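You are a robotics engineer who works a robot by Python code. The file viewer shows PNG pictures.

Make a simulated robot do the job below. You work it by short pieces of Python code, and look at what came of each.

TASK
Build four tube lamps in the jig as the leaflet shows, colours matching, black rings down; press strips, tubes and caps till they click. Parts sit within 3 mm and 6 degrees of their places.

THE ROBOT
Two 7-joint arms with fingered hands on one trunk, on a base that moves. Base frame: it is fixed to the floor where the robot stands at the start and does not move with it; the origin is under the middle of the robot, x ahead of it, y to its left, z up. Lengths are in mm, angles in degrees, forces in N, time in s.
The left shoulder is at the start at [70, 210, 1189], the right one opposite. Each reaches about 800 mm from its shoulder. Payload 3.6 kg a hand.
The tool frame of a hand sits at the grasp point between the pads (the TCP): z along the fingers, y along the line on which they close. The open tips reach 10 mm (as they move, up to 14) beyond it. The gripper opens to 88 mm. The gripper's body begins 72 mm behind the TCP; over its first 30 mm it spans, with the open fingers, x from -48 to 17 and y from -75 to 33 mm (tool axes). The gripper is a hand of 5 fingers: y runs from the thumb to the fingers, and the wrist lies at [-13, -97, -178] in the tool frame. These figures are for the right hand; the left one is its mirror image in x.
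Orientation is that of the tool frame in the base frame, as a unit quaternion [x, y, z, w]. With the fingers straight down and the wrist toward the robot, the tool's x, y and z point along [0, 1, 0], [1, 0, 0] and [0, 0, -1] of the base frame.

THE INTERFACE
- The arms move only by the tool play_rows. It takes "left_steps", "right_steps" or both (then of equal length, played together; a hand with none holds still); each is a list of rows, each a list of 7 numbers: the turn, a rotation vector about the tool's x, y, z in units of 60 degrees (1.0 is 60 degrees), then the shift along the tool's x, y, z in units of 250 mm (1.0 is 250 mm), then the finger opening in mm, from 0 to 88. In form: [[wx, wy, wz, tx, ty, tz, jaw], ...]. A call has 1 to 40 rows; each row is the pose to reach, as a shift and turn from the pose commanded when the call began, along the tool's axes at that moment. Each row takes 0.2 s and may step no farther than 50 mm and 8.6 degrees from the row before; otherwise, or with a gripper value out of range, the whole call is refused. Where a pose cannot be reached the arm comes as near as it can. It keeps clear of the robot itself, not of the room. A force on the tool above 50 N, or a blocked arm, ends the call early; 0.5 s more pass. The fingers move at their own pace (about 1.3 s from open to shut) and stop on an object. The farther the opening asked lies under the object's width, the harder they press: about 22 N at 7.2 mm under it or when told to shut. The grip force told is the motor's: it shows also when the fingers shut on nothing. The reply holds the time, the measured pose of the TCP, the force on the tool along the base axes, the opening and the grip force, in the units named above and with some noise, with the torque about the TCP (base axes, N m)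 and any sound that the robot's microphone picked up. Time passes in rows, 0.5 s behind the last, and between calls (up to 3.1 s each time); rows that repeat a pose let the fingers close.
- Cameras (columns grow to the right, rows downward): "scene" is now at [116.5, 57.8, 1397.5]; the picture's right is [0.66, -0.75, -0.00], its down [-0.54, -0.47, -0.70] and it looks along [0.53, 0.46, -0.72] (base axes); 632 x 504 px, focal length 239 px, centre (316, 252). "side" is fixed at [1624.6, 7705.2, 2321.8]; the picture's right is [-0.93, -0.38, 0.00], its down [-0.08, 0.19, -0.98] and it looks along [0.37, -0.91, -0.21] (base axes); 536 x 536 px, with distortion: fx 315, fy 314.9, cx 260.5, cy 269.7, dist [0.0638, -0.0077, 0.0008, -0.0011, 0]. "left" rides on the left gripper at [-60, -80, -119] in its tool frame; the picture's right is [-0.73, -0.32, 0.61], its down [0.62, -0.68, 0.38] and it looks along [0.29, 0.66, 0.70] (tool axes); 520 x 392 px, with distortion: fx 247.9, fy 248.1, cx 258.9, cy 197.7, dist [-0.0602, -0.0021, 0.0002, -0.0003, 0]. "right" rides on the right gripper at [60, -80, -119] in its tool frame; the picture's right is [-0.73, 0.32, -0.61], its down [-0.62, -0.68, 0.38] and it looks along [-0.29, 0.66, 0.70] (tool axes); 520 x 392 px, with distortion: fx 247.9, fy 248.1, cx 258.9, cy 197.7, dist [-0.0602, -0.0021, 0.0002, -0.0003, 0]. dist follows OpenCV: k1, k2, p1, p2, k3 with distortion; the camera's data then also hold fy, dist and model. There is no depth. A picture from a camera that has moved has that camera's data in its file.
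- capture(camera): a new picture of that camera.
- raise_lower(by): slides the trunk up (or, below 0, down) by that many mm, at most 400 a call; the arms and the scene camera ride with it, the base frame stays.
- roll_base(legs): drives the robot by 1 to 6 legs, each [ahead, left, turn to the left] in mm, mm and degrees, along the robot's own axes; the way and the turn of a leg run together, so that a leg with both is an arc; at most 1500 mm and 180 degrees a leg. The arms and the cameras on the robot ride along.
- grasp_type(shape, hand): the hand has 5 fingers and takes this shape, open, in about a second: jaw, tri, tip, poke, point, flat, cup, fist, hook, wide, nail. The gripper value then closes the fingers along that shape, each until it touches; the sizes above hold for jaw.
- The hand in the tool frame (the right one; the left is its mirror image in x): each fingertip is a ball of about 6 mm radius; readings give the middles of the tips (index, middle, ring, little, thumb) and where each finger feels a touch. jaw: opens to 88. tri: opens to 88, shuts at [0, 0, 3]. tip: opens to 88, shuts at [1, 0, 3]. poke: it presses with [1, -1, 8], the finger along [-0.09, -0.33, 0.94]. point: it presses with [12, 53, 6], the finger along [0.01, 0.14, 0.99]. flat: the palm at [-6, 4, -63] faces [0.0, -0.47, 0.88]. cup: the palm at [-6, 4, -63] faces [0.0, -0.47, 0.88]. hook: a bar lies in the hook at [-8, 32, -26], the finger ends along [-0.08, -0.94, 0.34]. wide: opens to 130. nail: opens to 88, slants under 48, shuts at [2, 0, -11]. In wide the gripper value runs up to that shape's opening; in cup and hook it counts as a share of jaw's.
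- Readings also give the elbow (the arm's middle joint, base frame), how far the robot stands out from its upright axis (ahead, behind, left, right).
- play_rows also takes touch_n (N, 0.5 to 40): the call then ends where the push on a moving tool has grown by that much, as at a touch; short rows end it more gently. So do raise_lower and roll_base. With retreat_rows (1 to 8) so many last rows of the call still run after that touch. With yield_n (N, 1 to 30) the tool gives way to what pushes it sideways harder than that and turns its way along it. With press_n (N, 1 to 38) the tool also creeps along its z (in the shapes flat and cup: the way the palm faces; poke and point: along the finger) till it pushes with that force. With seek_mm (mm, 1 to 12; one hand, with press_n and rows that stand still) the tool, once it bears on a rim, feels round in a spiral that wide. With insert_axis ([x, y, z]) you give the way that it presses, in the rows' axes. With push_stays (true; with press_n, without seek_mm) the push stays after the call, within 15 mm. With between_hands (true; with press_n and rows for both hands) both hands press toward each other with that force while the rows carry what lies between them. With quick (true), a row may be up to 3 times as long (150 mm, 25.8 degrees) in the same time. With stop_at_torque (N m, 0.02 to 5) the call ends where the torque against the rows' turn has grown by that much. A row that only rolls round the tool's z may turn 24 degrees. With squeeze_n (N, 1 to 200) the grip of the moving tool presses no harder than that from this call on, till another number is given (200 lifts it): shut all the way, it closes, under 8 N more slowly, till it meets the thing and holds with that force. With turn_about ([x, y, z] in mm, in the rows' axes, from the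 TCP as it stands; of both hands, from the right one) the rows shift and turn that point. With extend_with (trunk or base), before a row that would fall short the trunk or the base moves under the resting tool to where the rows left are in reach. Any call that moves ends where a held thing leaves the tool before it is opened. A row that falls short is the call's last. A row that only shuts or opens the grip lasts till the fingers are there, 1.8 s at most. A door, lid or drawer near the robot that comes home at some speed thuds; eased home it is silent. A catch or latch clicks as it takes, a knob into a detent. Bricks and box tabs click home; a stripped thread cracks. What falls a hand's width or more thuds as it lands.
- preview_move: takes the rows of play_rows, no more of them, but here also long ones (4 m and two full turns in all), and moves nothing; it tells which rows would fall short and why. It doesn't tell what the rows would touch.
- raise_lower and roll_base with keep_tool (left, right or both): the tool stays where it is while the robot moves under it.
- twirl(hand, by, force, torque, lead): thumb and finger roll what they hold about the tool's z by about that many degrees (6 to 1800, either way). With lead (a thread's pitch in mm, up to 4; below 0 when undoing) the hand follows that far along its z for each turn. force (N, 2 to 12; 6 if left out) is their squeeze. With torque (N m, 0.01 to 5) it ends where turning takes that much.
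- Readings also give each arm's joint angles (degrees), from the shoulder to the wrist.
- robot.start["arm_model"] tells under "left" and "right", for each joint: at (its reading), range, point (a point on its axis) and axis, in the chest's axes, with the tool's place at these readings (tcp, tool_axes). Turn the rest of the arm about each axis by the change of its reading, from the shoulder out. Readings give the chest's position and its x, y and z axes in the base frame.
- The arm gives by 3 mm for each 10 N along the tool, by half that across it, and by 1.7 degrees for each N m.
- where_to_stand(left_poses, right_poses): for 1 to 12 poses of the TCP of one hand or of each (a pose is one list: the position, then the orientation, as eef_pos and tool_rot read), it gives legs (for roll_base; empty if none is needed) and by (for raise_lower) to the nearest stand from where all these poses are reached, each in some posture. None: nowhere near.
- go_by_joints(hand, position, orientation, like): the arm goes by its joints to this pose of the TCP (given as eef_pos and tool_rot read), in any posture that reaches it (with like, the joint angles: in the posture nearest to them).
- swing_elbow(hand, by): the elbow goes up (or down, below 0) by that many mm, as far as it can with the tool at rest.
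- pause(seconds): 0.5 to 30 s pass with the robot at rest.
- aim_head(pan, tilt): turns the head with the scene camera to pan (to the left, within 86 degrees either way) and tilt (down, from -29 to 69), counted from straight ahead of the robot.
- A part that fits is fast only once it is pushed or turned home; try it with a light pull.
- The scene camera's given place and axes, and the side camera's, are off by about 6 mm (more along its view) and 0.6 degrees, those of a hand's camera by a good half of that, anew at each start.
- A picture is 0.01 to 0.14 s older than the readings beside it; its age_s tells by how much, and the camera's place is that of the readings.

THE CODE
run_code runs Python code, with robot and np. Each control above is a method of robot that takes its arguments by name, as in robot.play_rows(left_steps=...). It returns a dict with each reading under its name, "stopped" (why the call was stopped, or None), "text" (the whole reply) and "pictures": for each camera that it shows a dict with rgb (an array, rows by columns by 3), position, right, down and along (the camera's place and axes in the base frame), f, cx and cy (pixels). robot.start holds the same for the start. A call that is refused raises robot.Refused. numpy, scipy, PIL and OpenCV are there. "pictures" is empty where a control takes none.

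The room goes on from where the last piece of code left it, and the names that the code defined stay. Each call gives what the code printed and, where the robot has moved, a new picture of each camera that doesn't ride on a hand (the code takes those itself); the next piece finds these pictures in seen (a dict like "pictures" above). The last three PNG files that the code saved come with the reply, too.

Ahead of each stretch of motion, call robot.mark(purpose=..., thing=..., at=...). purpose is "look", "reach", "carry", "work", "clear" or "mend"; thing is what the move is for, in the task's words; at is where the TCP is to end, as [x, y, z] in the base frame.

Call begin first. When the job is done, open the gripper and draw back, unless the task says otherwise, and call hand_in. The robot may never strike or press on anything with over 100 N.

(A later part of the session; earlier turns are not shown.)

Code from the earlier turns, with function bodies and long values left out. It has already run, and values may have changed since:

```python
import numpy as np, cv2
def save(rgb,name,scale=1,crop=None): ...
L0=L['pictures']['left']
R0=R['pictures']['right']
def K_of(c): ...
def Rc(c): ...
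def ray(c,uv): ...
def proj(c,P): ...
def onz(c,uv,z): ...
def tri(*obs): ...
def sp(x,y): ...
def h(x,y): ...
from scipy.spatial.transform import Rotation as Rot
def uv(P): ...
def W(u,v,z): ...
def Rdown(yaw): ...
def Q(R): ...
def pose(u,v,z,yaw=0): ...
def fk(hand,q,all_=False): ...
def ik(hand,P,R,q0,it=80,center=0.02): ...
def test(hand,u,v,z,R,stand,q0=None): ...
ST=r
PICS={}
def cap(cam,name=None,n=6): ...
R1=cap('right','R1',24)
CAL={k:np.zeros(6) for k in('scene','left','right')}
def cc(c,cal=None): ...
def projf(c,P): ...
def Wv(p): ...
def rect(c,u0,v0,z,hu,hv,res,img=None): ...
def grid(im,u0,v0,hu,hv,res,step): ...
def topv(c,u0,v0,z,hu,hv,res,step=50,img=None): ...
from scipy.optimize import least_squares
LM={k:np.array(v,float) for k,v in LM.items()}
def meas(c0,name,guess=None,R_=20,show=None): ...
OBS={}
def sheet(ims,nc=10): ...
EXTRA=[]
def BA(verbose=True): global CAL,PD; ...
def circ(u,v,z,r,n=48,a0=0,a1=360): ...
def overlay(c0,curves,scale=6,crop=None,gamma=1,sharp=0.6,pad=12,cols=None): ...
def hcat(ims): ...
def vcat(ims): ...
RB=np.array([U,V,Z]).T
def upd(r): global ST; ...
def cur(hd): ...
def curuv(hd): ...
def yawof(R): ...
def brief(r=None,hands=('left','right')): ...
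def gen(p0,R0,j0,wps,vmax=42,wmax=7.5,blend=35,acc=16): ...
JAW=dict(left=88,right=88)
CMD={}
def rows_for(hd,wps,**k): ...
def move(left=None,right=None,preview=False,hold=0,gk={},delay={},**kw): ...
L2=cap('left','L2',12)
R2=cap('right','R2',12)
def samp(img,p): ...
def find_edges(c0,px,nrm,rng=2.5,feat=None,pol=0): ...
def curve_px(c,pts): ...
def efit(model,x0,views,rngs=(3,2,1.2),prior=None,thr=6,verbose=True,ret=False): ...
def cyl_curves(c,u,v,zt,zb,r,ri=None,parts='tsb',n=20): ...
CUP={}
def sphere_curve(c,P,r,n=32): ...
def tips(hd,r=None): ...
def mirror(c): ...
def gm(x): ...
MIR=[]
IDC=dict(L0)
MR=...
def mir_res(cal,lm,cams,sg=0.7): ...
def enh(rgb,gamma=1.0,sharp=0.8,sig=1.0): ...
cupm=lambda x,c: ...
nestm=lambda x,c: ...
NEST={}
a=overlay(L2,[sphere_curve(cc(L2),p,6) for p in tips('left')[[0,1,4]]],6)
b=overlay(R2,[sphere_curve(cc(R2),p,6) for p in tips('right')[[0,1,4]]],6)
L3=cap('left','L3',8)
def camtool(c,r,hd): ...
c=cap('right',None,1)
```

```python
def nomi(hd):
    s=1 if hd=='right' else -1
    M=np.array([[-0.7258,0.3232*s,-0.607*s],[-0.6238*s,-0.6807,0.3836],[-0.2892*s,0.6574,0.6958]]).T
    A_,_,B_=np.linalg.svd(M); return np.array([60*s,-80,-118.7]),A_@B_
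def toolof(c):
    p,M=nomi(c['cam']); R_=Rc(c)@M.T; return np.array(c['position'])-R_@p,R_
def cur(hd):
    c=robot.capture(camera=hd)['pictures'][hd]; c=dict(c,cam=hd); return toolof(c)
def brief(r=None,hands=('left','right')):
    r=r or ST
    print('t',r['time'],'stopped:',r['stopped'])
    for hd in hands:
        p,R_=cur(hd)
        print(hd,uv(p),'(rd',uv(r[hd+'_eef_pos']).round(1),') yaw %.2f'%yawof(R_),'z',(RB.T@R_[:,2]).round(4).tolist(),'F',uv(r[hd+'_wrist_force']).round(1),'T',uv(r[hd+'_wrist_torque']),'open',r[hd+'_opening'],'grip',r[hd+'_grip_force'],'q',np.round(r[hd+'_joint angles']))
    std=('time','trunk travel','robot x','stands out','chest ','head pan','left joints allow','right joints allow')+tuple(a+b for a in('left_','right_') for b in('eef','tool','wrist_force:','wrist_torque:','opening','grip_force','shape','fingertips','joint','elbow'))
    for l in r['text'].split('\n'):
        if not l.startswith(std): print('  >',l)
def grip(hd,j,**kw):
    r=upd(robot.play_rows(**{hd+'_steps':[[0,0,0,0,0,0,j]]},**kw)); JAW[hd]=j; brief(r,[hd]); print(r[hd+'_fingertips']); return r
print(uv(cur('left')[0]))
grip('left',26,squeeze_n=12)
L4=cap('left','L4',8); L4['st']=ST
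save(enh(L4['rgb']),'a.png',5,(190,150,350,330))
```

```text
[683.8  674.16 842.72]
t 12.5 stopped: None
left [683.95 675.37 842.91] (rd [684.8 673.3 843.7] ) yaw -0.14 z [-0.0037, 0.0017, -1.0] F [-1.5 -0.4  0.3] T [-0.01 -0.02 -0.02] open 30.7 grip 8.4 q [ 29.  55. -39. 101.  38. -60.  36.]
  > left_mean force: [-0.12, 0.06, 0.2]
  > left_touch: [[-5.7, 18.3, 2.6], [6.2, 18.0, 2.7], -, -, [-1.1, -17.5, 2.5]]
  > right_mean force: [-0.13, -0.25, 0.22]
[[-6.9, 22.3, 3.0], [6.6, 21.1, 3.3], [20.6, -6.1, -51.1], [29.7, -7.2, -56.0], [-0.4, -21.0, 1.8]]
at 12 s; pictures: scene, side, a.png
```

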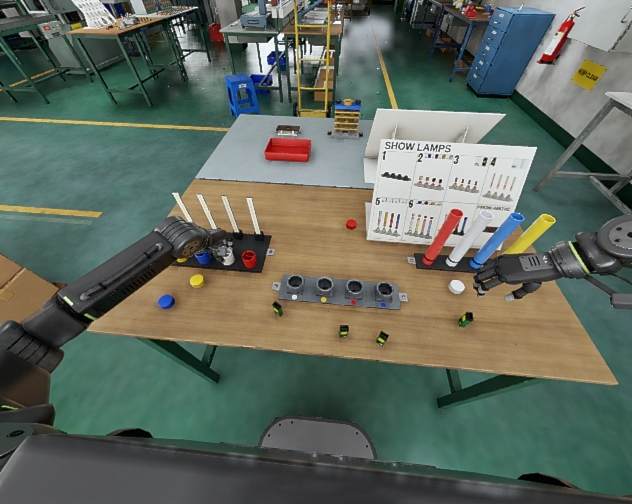

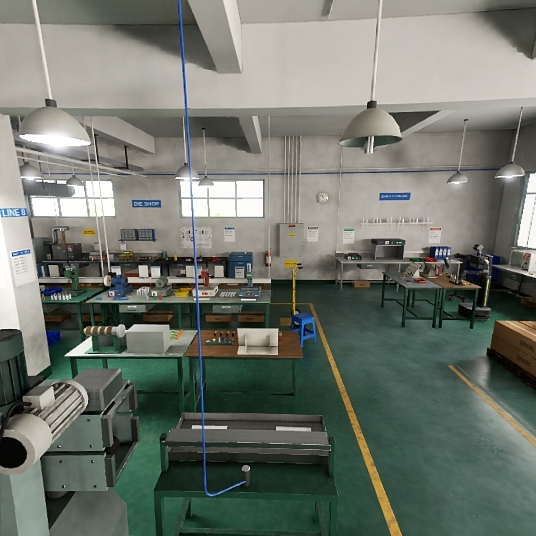

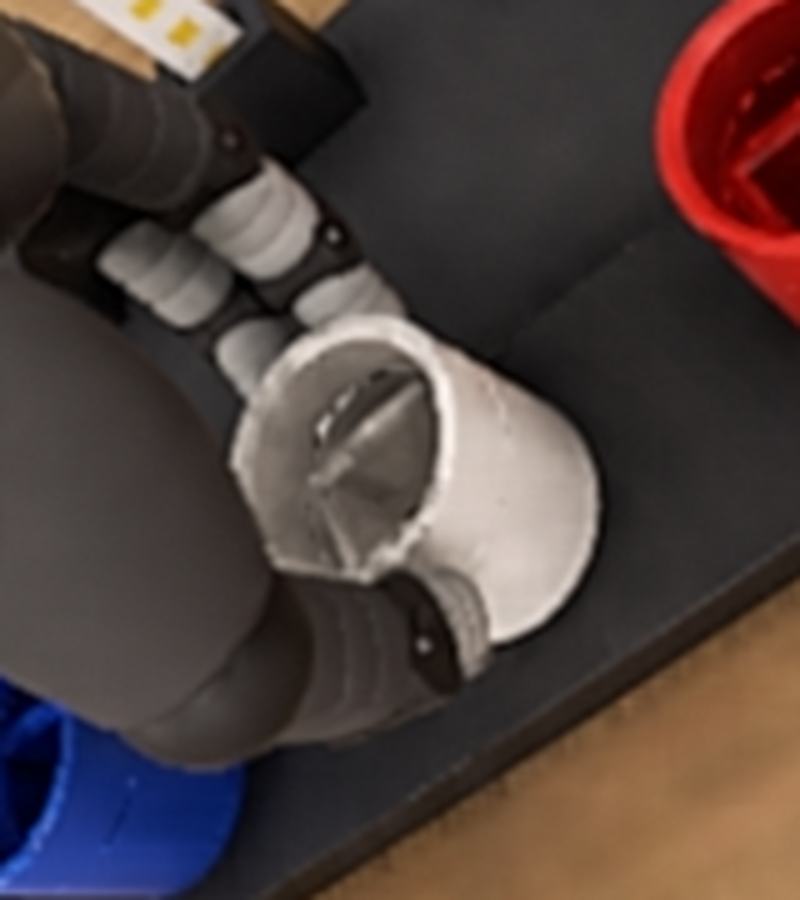

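```python
for n in('L3','L4'):
    c=PICS[n]; px,p=meas(c,'cR'); print(n,px,p); OBS[(n,'cR')]=px
    x=efit(cupm,CUP['R'],[c],prior=[5,5,.01,.01,1])
g=lambda c,b: np.ascontiguousarray(c['rgb'].mean(-1)[b[1]:b[3],b[0]:b[2]]).astype(np.float32)
for b in((310,80,450,230),(110,170,140,200),(5,60,60,130),(120,310,200,380)):
    w=np.eye(2,3,dtype=np.float32); cc_,w=cv2.findTransformECC(g(L3,b),g(L4,b),w,cv2.MOTION_TRANSLATION); print(b,w[:,2],cc_)
for c in(L3,L4):
    x=efit(lambda x,c: cyl_curves(c,x[0],x[1],845.7,811,18.3,parts='b')+cyl_curves(c,x[0],x[1],845.7,811,18.3,parts='s')[:2],[684,673.4],[c])
save(overlay(L4,[p for p,o in cyl_curves(cc(L4),*x,845.7,811,18.3,parts='tsbf')],8),'a.png')
```

```text
L3 [378.44 113.85] [738.08 557.87 802.31]
fit [683.72 603.48 847.48 812.56  17.94] sd [0.05 0.03 0.01 0.01 0.03] n 65 med px 0.07
L4 [378.97 115.12] [736.83 559.66 802.31]
fit [682.67 605.07 847.48 812.56  17.88] sd [0.04 0.03 0.01 0.01 0.03] n 64 med px 0.07
(310, 80, 450, 230) [0.7  1.52] 0.997469873351959
(110, 170, 140, 200) [0.47 0.18] 0.9799476089403616
(5, 60, 60, 130) [0.07 0.12] 0.9924704332794997
(120, 310, 200, 380) [0.08 1.29] 0.9839479337395991
fit [684.63 673.69] sd [0.07 0.06] n 40 med px 0.12
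fit [686.77 674.63] sd [0.06 0.05] n 31 med px 0.07
at 12 s; pictures: a.png
```

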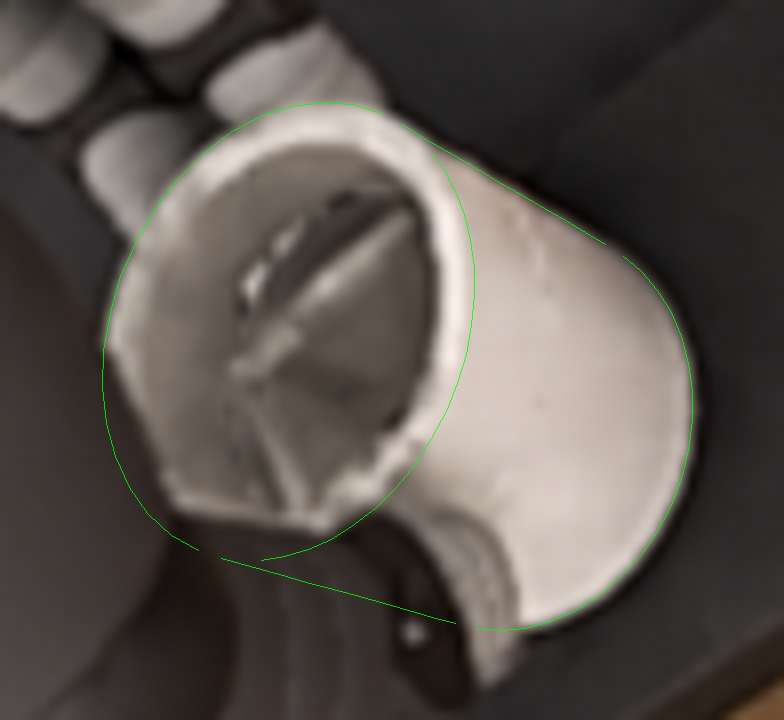

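```python
def cur(hd):
    c=dict(robot.capture(camera=hd)['pictures'][hd],cam=hd); p,R_=toolof(c)
    p2=np.array(ST[hd+'_eef_pos']); R2_=Rot.from_quat(ST[hd+'_tool_rot'])
    return (p+p2)/2,Rot.concatenate([Rot.from_matrix(R_),R2_]).mean().as_matrix()
def rows_for(hd,wps,**k):
    p0,R0=cur(hd)
    if hd in CMD and np.linalg.norm(CMD[hd][0]-p0)<3 and Rot.from_matrix(CMD[hd][1].T@R0).magnitude()<0.015:
        R0=Rot.concatenate([Rot.from_matrix(R0),Rot.from_matrix(CMD[hd][1])]).mean([1,2]).as_matrix(); p0=(p0+CMD[hd][0])/2
    X=gen(p0,R0,JAW[hd],wps,**k)
    rows=np.c_[X[:,3:6]/60,(X[:,:3]-p0)@R0/250,X[:,6]]
    return rows,(X[-1,:3],R0@Rot.from_rotvec(X[-1,3:6],degrees=True).as_matrix())
robot.mark(purpose="carry",thing="white base cup",at=W(617,459,875).tolist())
move(left=[((684.4,674,900),Rdown(0),None),((617.2,459,900),Rdown(0),None),((617.2,459,875),Rdown(0),None)],gk=dict(blend=22))
L5=cap('left','L5',12); L5['st']=ST; R5=cap('right','R5',12)
save(enh(L5['rgb']),'a.png',2.6); save(enh(R5['rgb']),'b.png',8,(230,30,340,150))
```

```text
t 15.0 stopped: None
left [616.3  456.74 875.87] (rd [615.6 455.8 875.8] ) yaw -0.10 z [0.0009, -0.0035, -1.0] F [0.3 0.4 0.2] T [-0.02  0.03  0.  ] open 29.3 grip 6.8 q [ 71.  40. -96. 121.  31. -79.  88.]
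  > left_touch: [[-5.4, 17.5, 3.2], [5.8, 16.2, 3.0], -, -, [-1.1, -17.6, 2.6]]
at 15 s; pictures: scene, side, a.png, b.png
```

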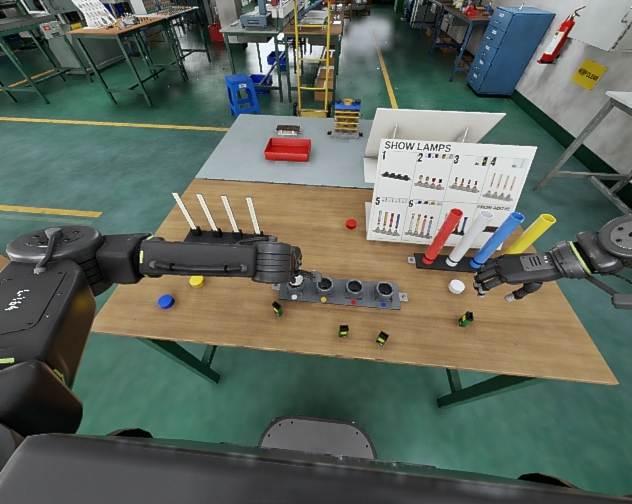

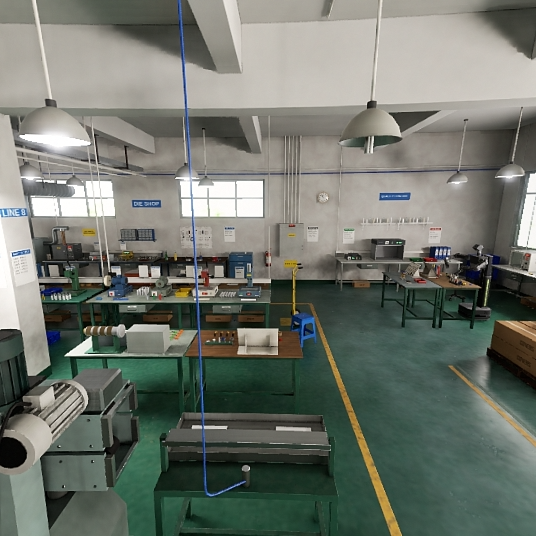

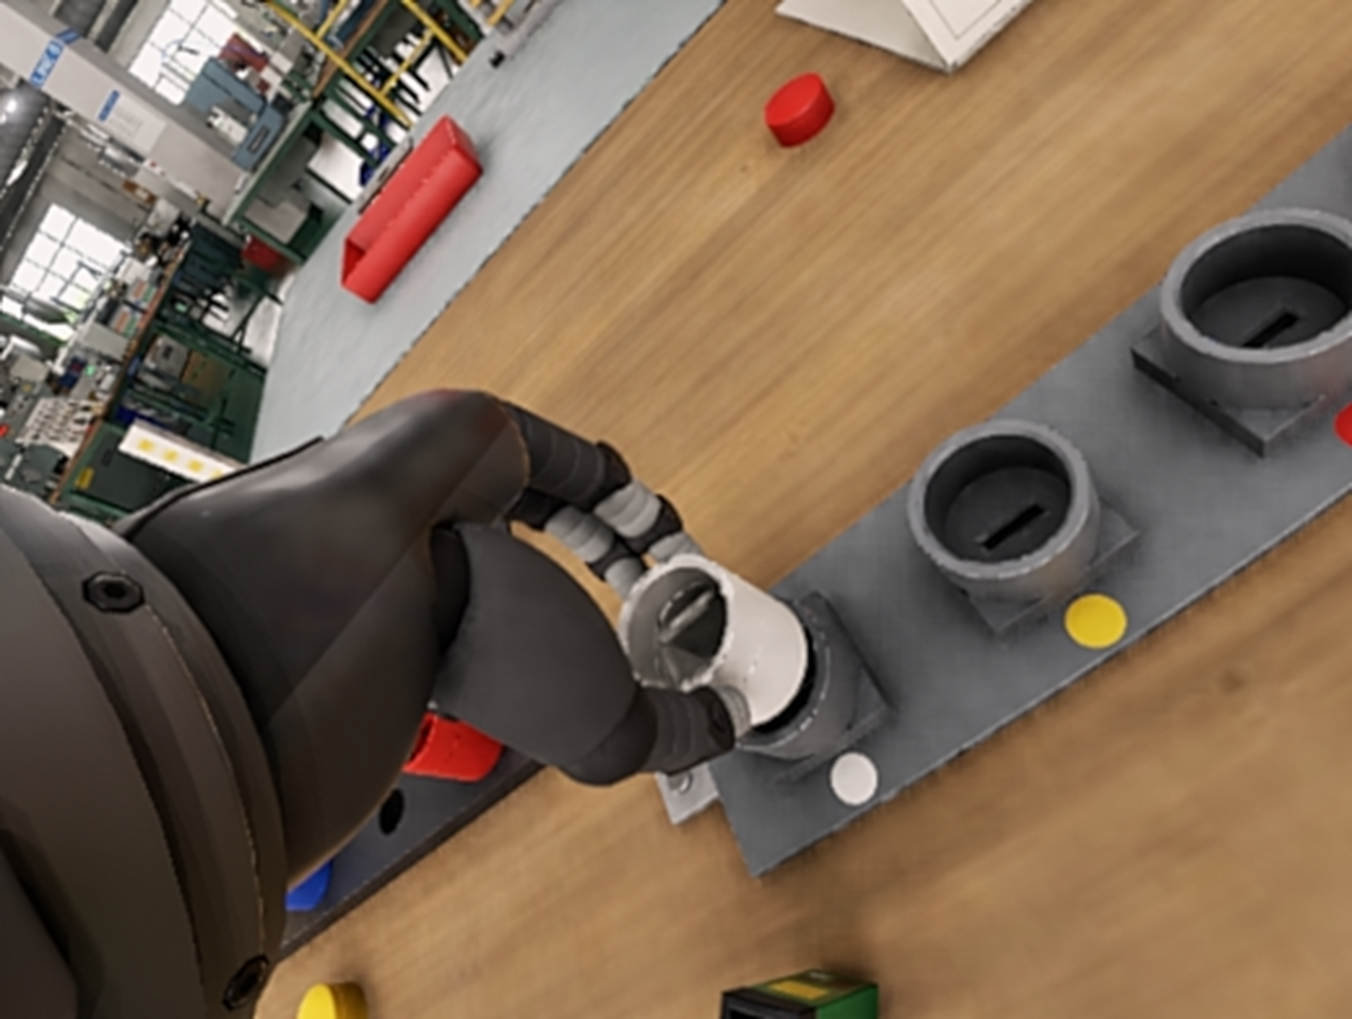

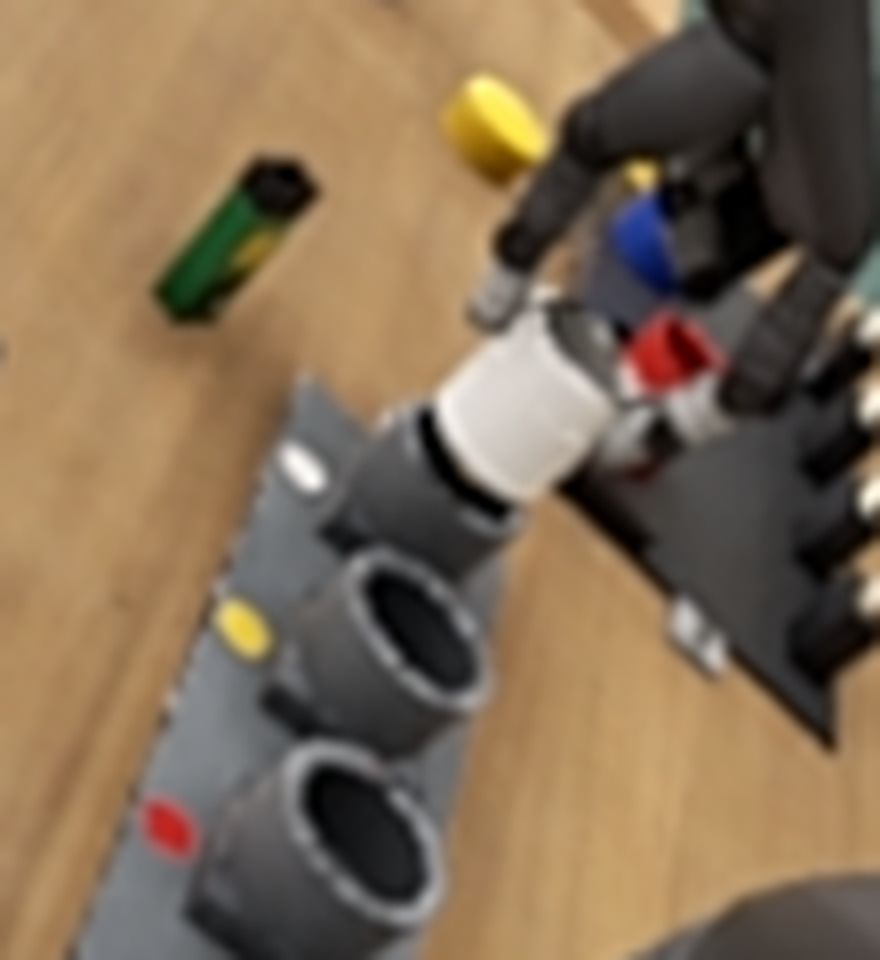

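```python
import inspect
for n,l in dict(L5='dW dY',R5='dW dY dR dB').items():
    for k in l.split():
        px,p=meas(PICS[n],k); OBS[(n,k)]=px; print(n,k,p-LM[k])
PSD=np.array([.1,.1,.1,.6,.6,.6])
def BA(verbose=True):
    global CAL,PD
    names=sorted({n for n,k in OBS}); lk=[k for k in LM if any(k==b for a,b in OBS)]
    x0=np.r_[CAL['scene'],CAL['left'],CAL['right'],np.concatenate([LM[k] for k in lk]),np.zeros(6*len(names))]
    def unpack(x):
        cal=dict(scene=x[:6],left=x[6:12],right=x[12:18]); lm={k:x[18+3*i:21+3*i] for i,k in enumerate(lk)}
        o=18+3*len(lk); pd={n:x[o+6*i:o+6*i+6] for i,n in enumerate(names)}
        return cal,lm,pd
    def f(x,det=False):
        cal,lm,pd=unpack(x); r=[]; D={}
        cams={n:cc(PICS[n],cal[PICS[n]['cam']]+pd[n]) for n in names}
        for (n,k),px in OBS.items():
            e=projf(cams[n],Wv(lm[k]))-px; D[(n,k)]=e
            r+=list(e/((0.15 if k[0]=='d' else 0.3)*(1.5 if n[0]=='S' else 1)))
        r+=list(cal['scene']/[.5,.5,.5,5,5,8])+list(cal['left']/[.3,.3,.3,2.5,2.5,3.5])+list(cal['right']/[.3,.3,.3,2.5,2.5,3.5])
        for n in names: r+=list(pd[n]/PSD)
        d=[lm[k] for k in('dW','dY','dR','dB')]
        r+=list((d[0]-2*d[1]+d[2])/.05)+list((d[1]-2*d[2]+d[3])/.05)+[(d[0][2]-d[3][2])/.05,(np.linalg.norm(d[0]-d[3])-240)/.2]
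        for k in('jR','cL','cR','tL','tR'): r.append((lm[k][2]-lm['jL'][2])/.1)
        r.append((d[0][2]-lm['jL'][2]-2)/2)
        for fn in EXTRA: r+=list(fn(cal,lm,cams))
        return D if det else np.array(r)
    s=least_squares(f,x0,loss='soft_l1',f_scale=2,x_scale='jac')
    cal,lm,pd=unpack(s.x); CAL.update({k:v.copy() for k,v in cal.items()}); LM.update({k:v.copy() for k,v in lm.items()})
    for n in names: PICS[n]['pd']=pd[n].copy()
    sd=np.sqrt(np.diag(np.linalg.inv(s.jac.T@s.jac))); sc,sl,_=unpack(sd)
    if verbose:
        print('cost',s.cost,len(s.fun))
        for k in cal: print(k,cal[k],sc[k])
        for k in lm: print(k,lm[k],sl[k])
        D=f(s.x,True)
        for n in names: print(n,pd[n],' '.join('%s(%.1f,%.1f)'%(k,*e) for (m,k),e in D.items() if m==n))
def cc(c,cal=None):
    x=CAL[c['cam']]+c.get('pd',0) if cal is None else cal
    R_=Rc(c); d=dict(c); R2=R_@Rot.from_rotvec(np.radians(x[:3])).as_matrix()
    d['position']=np.array(c['position'])+R_@x[3:6]; d['right'],d['down'],d['along']=R2.T
    return d
BA()
nestm2=lambda x,c:[(circ(x[0],x[1],x[2],x[3],40,0,350),{})]
for k,vs in(('Y','L5 R1 R5'),('R','L5 L0 R1 R5')):
    print(efit(nestm2,[618,LM['d'+k][1],835,19],[PICS[n] for n in vs.split()],rngs=(2,1.2),prior=[5,5,2,1]))
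ims=[topv(L5,618,379,z,28,28,0.12,5,img=enh(L5['rgb'],0.55,0.6)) for z in(835,820,815)]
ims2=[topv(L5,684,673,z,28,28,0.12,5,img=enh(L5['rgb'],0.55,0.6)) for z in(811,)]+[topv(R1,618,379,z,28,28,0.12,5,img=enh(R1['rgb'],0.55,0.6)) for z in(820,815)]
save(vcat([hcat(ims),hcat(ims2)]),'a.png')
```

```text
L5 dW [ 1.36 -0.25  0.  ]
L5 dY [ 1.42 -0.08  0.  ]
R5 dW [ 0.84 -0.83  0.  ]
R5 dY [ 0.9  -0.18  0.  ]
R5 dR [ 0.78 -0.24  0.  ]
R5 dB [0.58 0.22 0.  ]
cost 17.134406595115856 210
scene [-0.81  0.25 -0.16 -1.7   2.88  6.64] [0.27 0.15 0.13 1.94 3.46 2.23]
left [ 0.14  0.1   0.09  1.21 -0.74 -3.52] [0.12 0.12 0.09 1.45 0.97 1.74]
right [-0.31  0.09  0.6   3.23  1.35  2.44] [0.09 0.13 0.11 1.5  1.   1.74]
dW [587.51 459.42 803.47] [0.77 0.52 2.25]
dY [587.59 379.43 803.47] [0.73 0.51 2.25]
dR [587.67 299.44 803.47] [0.7  0.51 2.25]
dB [587.73 219.45 803.47] [0.69 0.51 2.25]
jL [618.09 515.53 802.08] [0.93 0.68 2.35]
jR [618.2  163.41 802.08] [0.9  0.74 2.36]
cL [737.97 859.98 802.08] [1.69 1.27 2.36]
cR [737.82 558.38 802.08] [1.06 0.71 2.35]
tL [747.25 121.   802.08] [1.27 0.83 2.36]
tR [ 747.58 -181.06  802.09] [1.39 1.22 2.36]
L0 [ 0.01  0.06 -0.05  0.4  -0.11  0.28] dW(0.0,0.0) dR(0.1,-0.1) dB(-0.0,0.0) jL(0.1,-0.2) jR(-0.0,0.1) cR(-0.0,0.0) tL(0.0,0.0) tR(-0.0,0.1)
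L1 [ 0.02 -0.03 -0.   -0.08 -0.07  0.13] jL(-0.1,0.0) cL(0.0,-0.0) cR(0.1,-0.1)
L2 [-0.01 -0.07 -0.01 -0.52  0.04  0.28] cR(-0.1,0.0)
L3 [-0.03 -0.01  0.01 -0.09  0.27  0.14] cR(-0.0,0.1)
L4 [ 0.08  0.03 -0.03  0.17 -0.82 -0.33] cR(0.0,-0.1)
L5 [-0.05  0.02  0.03  0.07  0.58 -0.43] dW(-0.0,0.0) dY(0.0,0.0)
R0 [-0.01  0.04  0.02  0.14  0.    0.04] tL(0.0,-0.0) tR(0.1,0.0)
R1 [-0.02 -0.03  0.01 -0.16 -0.03 -0.15] dW(0.1,-0.1) dY(-0.1,0.0) dR(0.0,0.0) jL(-0.1,0.1) jR(0.0,0.0) cR(-0.2,0.1)
R2 [-0.03  0.02 -0.02  0.26 -0.03  0.15] dW(0.0,0.0) dY(-0.1,0.0) dR(0.0,-0.0) dB(0.1,-0.0)
R5 [ 0.03 -0.03 -0.02 -0.17  0.12 -0.15] dW(0.0,-0.0) dY(-0.1,0.0) dR(-0.0,-0.1) dB(0.0,0.1)
S0 [-0.04  0.02 -0.01  0.02  0.08  0.04] dW(0.0,0.0) dY(0.0,0.1) dR(-0.1,-0.1) dB(0.0,0.1) jL(0.1,0.0) jR(0.0,-0.1) cR(0.0,-0.0) tL(-0.1,0.1)
S1 [ 0.01 -0.01  0.   -0.04 -0.04 -0.  ] dW(0.0,-0.0) dY(-0.0,0.1) dR(0.0,-0.1) dB(-0.0,0.0) jL(-0.1,0.0) jR(0.1,-0.0) cR(0.1,0.1) tL(0.1,-0.0) tR(0.0,0.1)
fit [618.07 379.58 834.79  18.16] sd [0.11 0.05 0.2  0.04] n 124 med px 0.17
[618.07 379.58 834.79  18.16]
fit [618.41 299.74 834.06  18.14] sd [0.1  0.09 0.17 0.04] n 156 med px 0.19
[618.41 299.74 834.06  18.14]
at 15 s; pictures: a.png
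```

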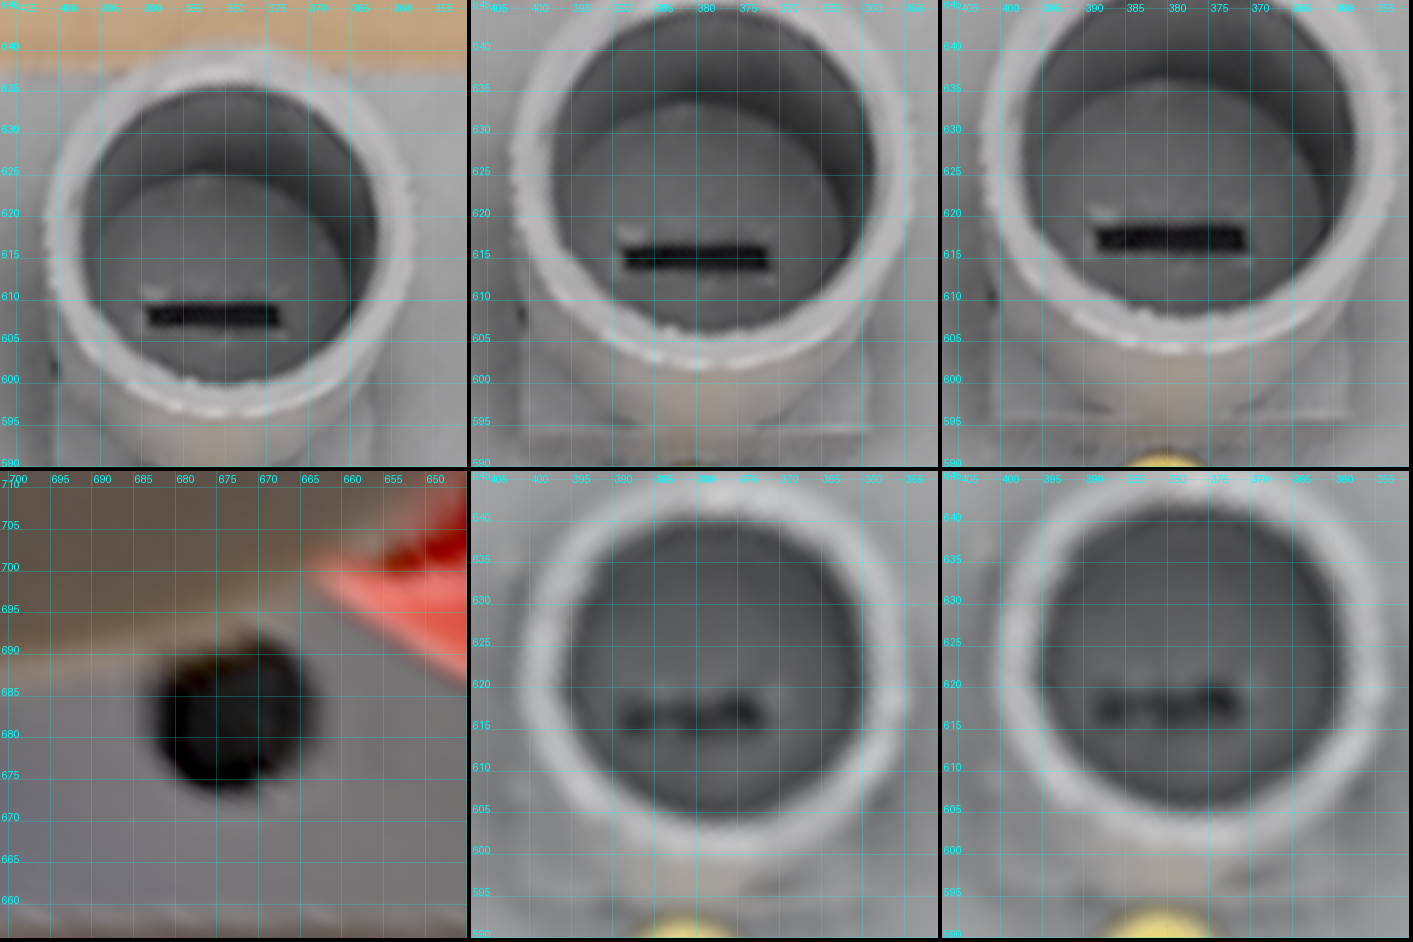

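```python
def frame(tu,tv,yaw=0):
    # axis leaning: top shifted by tan(tu) in u, tan(tv) in v
    return (Rot.from_rotvec([-tv,tu,0],degrees=True)*Rot.from_rotvec([0,0,yaw],degrees=True)).as_matrix()
def gcyl(c,B,F,hgt,r,parts='tsb',ri=None,n=20):
    c2=dict(position=Wv(F.T@(uv(c['position'])-B)))
    return [(p@F.T+B,o) for p,o in cyl_curves(c2,0,0,hgt,0,r,ri,parts,n)]
def handmask(c,polys):
    m=np.zeros(c['rgb'].shape[:2],np.float32)
    for p in polys: cv2.fillPoly(m,[np.array(p,np.int32)],1.0)
    return m
MASK_CUP_L=[[(200,225),(238,238),(247,259),(264,260),(276,259),(290,268),(291,285),(280,295),(200,310)],[(225,195),(262,198),(274,213),(256,213),(246,219),(238,232),(225,230)]]
L5['mask']=handmask(L5,MASK_CUP_L)
cm=lambda x,c: gcyl(c,x[:3],frame(x[3],x[4]),34.5,x[5],'tsb' if c['cam']=='left' else 'sb',ri=14.9 if c['cam']=='left' else None)
x=efit(cm,[618,457,844,0,0,18.2],[L5,R5],prior=[5,5,3,5,5,.3],rngs=(3,2,1.5,1))
x1=efit(cm,x,[L5],prior=[5,5,3,5,5,.3],rngs=(1.5,1))
nw=[circ(618.1,459.5,834.6,18.2),circ(618.1,459.5,834.6,22)]
a=overlay(L5,[p for p,o in cm(x,cc(L5))]+nw,8);b=overlay(R5,[p for p,o in cm(x,cc(R5))]+nw,12)
save(hcat([a,b]),'a.png')
save(hcat([topv(L5,x[0],x[1],x[2]+dz,22,22,0.1,5,img=enh(L5['rgb'],0.9,0.6)) for dz in(23,26)]),'b.png')
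```

```text
fit [618.25 457.18 844.11  -0.78  -1.    18.25] sd [0.17 0.18 0.23 0.27 0.25 0.09] n 105 med px 0.15
fit [617.82 456.83 844.62  -0.64  -0.84  18.09] sd [0.28 0.23 0.39 0.26 0.22 0.11] n 66 med px 0.09
at 15 s; pictures: a.png, b.png
```

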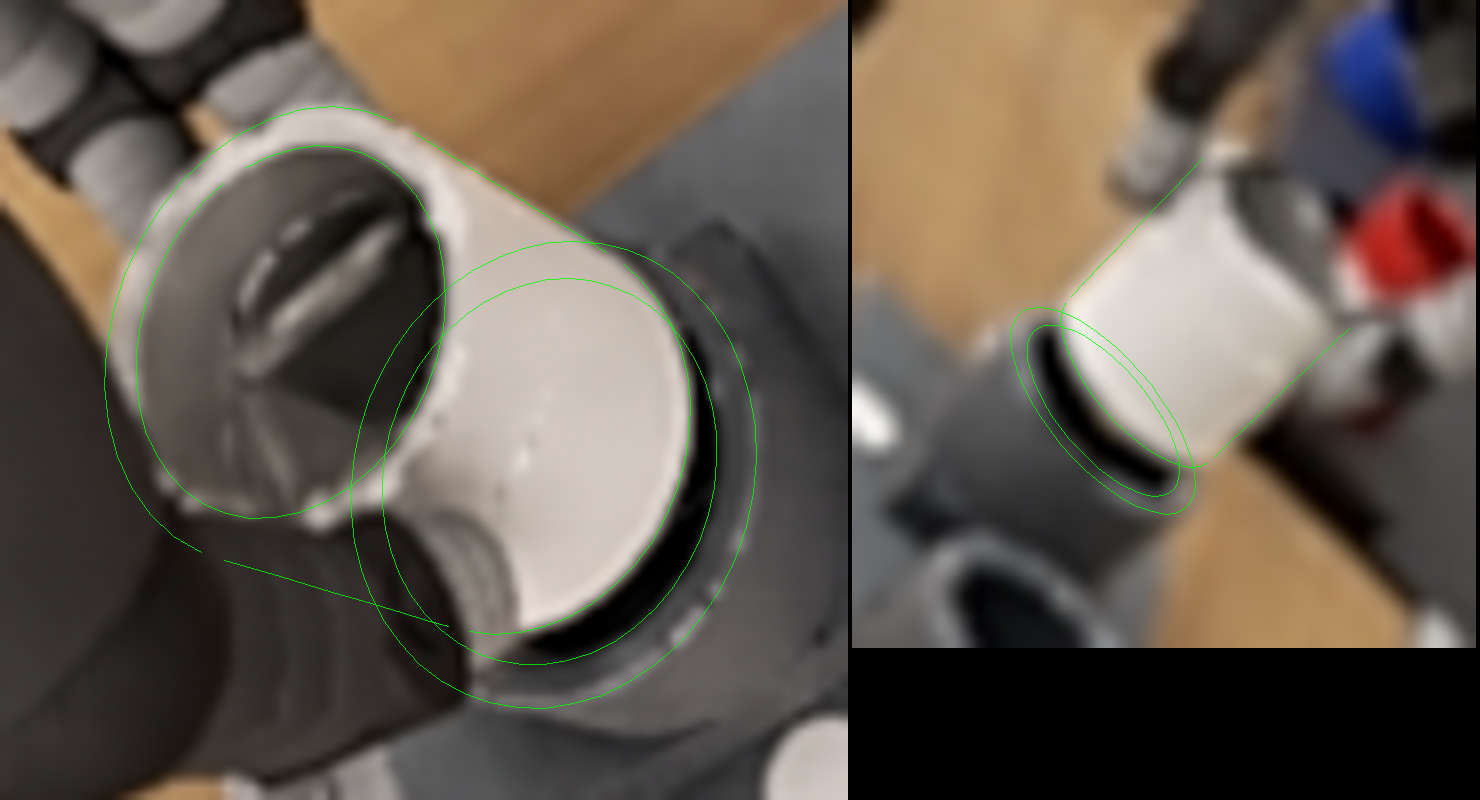

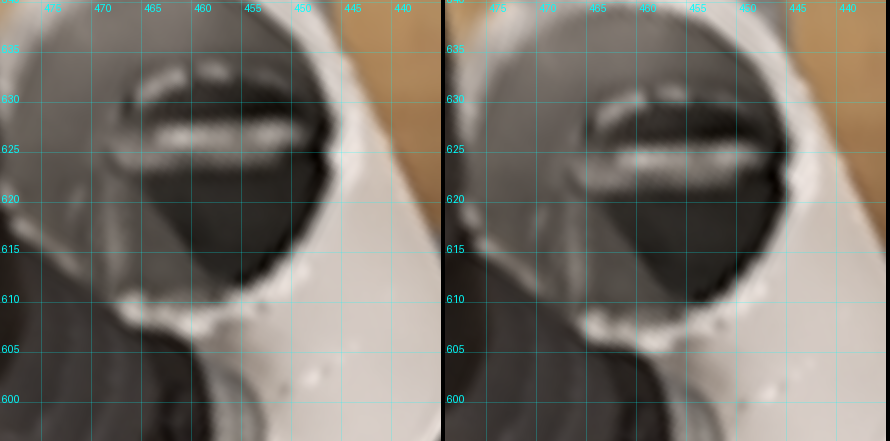

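```python
def rel(hd,wps,hold=0,gk=dict(vmax=20,acc=10,blend=4),**kw):
    """wps: (duvz, world rotvec deg (table axes) or None, jaw or None), relative to commanded pose"""
    p0,R0=cur(hd); w=[]
    for d,rv,j in wps:
        w.append((uv(p0)+d,None if rv is None else Rot.from_rotvec(RB@np.array(rv,float),degrees=True).as_matrix()@R0,j))
    X=gen(p0,R0,JAW[hd],w,**gk); rows=np.c_[X[:,3:6]/60,(X[:,:3]-p0)@R0/250,X[:,6]]
    rows=np.vstack([rows]+[rows[-1:]]*hold)
    r=upd(robot.play_rows(**{hd+'_steps':rows.tolist()},**kw)); JAW[hd]=float(rows[-1,6])
    if r['stopped'] or 'press_n' in kw or 'yield_n' in kw or hd not in CMD: CMD.pop(hd,None)
    else: CMD[hd]=(CMD[hd][0]+X[-1,:3]-p0,CMD[hd][1]@Rot.from_rotvec(X[-1,3:6],degrees=True).as_matrix())
    brief(r,[hd]); return r
robot.mark(purpose="carry",thing="white base cup",at=W(616.3,459.2,846).tolist())
rel('left',[((0,2.5,-4),(0,0,-1),None),((0,2.6,-32),(0,0,-1),None)],gk=dict(vmax=5,acc=5,blend=2),touch_n=4)
L6=cap('left','L6',8); L6['st']=ST
save(enh(L6['rgb']),'a.png',5,(190,150,380,330))
```

```text
t 16.4 stopped: stopped in row 5 (left hand): the force on the tool changed by as much as was asked; the commanded pose now lies on the row's line, as far along as the tool got
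left [615.46 461.61 864.99] (rd [615.  461.8 865.2] ) yaw -1.16 z [-0.0002, -0.0041, -1.0] F [ 1.3 -1.   0. ] T [ 0.01 -0.01  0.02] open 28.4 grip 8.3 q [  73.   41. -100.  120.   30.  -75.   90.]
  > left_touch: [[-6.8, 18.2, 4.1], [5.9, 16.7, 2.9], -, -, [-1.2, -15.8, 2.5]]
  > stopped in row 5 (left hand): the force on the tool changed by as much as was asked; the commanded pose now lies on the row's line, as far along as the tool got
at 16 s; pictures: scene, side, a.png
```

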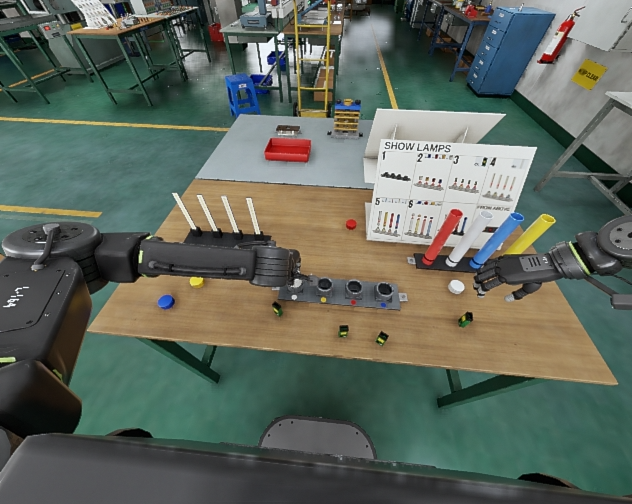

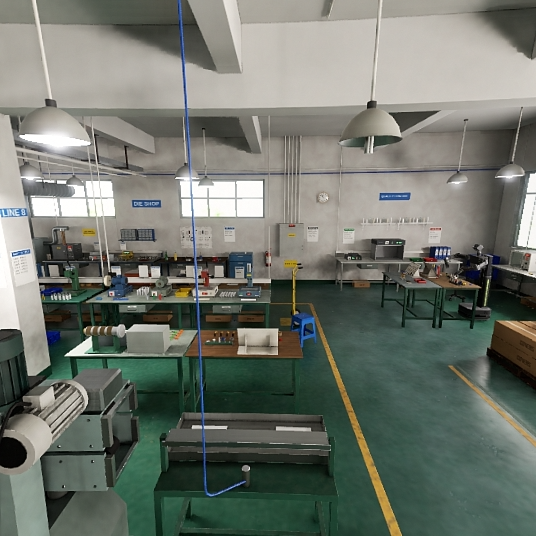

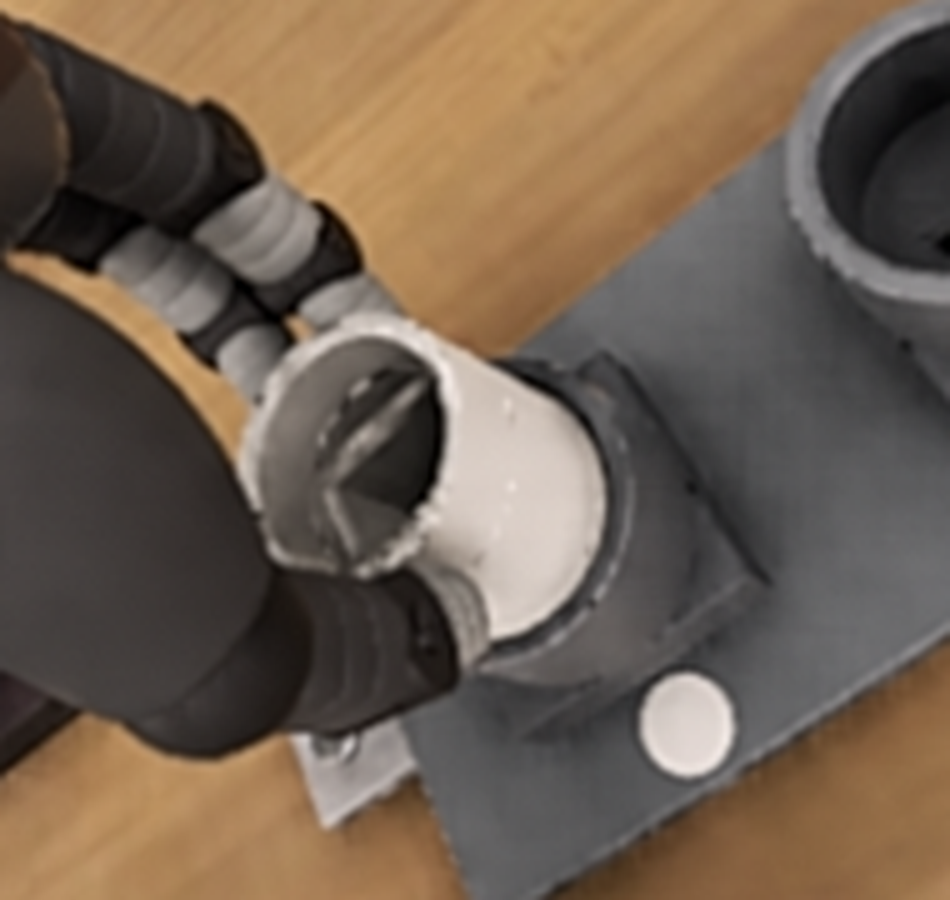

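```python
def loc(c,keys,store=None,verbose=True):
    c.pop('pd',None); ob={}
    for k in keys.split():
        p0=projf(cc(c),Wv(LM[k]))
        if not(8<p0[0]<c['rgb'].shape[1]-8 and 8<p0[1]<c['rgb'].shape[0]-8): continue
        try: px,p=meas(c,k)
        except Exception as e: continue
        if np.all(np.isfinite(p)) and np.linalg.norm(p-LM[k])<4.5: ob[k]=px
    def f(x):
        d=cc(c,CAL[c['cam']]+x); return np.r_[np.concatenate([(projf(d,Wv(LM[k]))-px)/(0.15 if k[0]=='d' else .3) for k,px in ob.items()]+[np.zeros(0)]),x/PSD]
    s=least_squares(f,np.zeros(6),loss='soft_l1',f_scale=2); c['pd']=s.x
    if store:
        for k,px in ob.items(): OBS[(store,k)]=px
    if verbose: print('loc',list(ob),s.x,'cost %.1f'%s.cost)
def tcp_true(c):
    """tool pose at the moment of the picture, in table coords"""
    d=cc(c,c.get('pd',np.zeros(6))); p,R_=toolof(d); return uv(p),RB.T@R_
loc(L6,'dW dY dR','L6'); print(tcp_true(L5)[0],tcp_true(L6)[0])
L6['mask']=L5['mask']
cm=lambda x,c: gcyl(c,x[:3],frame(x[3],x[4]),34.5,18.2,'tsb' if c['cam']=='left' else 'sb',ri=14.9 if c['cam']=='left' else None)
x=efit(cm,[617,461,834,0,0],[L6],prior=[5,5,3,5,5],rngs=(3,2,1.5,1))
print(ST['chest position'],L5['st']['chest position'],L4['st']['chest position'],L3['st']['chest position'],L2['st']['chest position'])
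print(ST['chest axes'],L5['st']['chest axes'],L4['st']['chest axes'])
```

```text
loc ['dW', 'dY'] [ 0.   -0.05  0.02 -0.32  0.2   0.7 ] cost 1.1
[616.17 457.93 875.9 ] [616.38 462.04 864.5 ]
fit [619.19 460.33 832.02  -0.26   0.63] sd [0.18 0.12 0.33 0.34 0.18] n 67 med px 0.11
[15.7, 388.7, 1189.2] [15.4, 390.3, 1187.3] [15.6, 389.4, 1189.2] [15.5, 389.4, 1189.2] [15.6, 389.5, 1189.2]
[[0.9373, 0.3485, -0.0024], [-0.3485, 0.9373, 0.001], [0.0026, -0.0001, 1.0]] [[0.9373, 0.3485, -0.0024], [-0.3485, 0.9373, 0.001], [0.0025, -0.0001, 1.0]] [[0.9373, 0.3485, -0.0021], [-0.3485, 0.9373, 0.0003], [0.0021, 0.0004, 1.0]]
at 16 s; pictures: none, as the robot has not moved
```

```python
rel('left',[((0.4,-1.7,-2),None,None),((0.4,-1.7,-20),None,None)],gk=dict(vmax=4,acc=4,blend=1),touch_n=5)
L7=cap('left','L7',8); L7['st']=ST; loc(L7,'dW dY dR','L7'); print(tcp_true(L7)[0])
L7['mask']=L5['mask']
cm2=lambda x,c: [(p,o) for p,o in gcyl(c,x[:3]-frame(x[3],x[4])@[0,0,14],frame(x[3],x[4]),14,18.2,'ts',ri=14.9)]
x=efit(cm2,[618,459.5,tcp_true(L7)[0][2]+3,0,0],[L7],prior=[5,5,3,2,2],rngs=(3,2,1.5,1))
save(overlay(L7,[p for p,o in cm2(x,cc(L7))],6,crop=(190,150,380,330)),'a.png')
```

```text
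t 18.6 stopped: stopped in row 6 (left hand): the force on the tool changed by as much as was asked; the commanded pose now lies on the row's line, as far along as the tool got
left [617.05 459.86 847.47] (rd [617.  459.7 847.3] ) yaw -1.08 z [0.0056, -0.0015, -1.0] F [ 0.1 -0.3  1.3] T [ 0.03 -0.03 -0.03] open 29.8 grip 8.4 q [  71.   40. -101.  118.   27.  -74.   90.]
  > left_touch: [[-6.6, 16.7, 3.8], [8.1, 17.3, 5.0], -, -, [-1.2, -18.0, 1.6]]
  > stopped in row 6 (left hand): the force on the tool changed by as much as was asked; the commanded pose now lies on the row's line, as far along as the tool got
loc ['dW', 'dY'] [-0.01 -0.01 -0.02  0.13  0.15  0.65] cost 0.8
[617.35 460.18 847.05]
fit [619.35 458.18 849.4   -0.94  -4.47] sd [0.91 0.46 1.2  0.85 0.49] n 49 med px 0.11
at 19 s; pictures: scene, side, a.png
```

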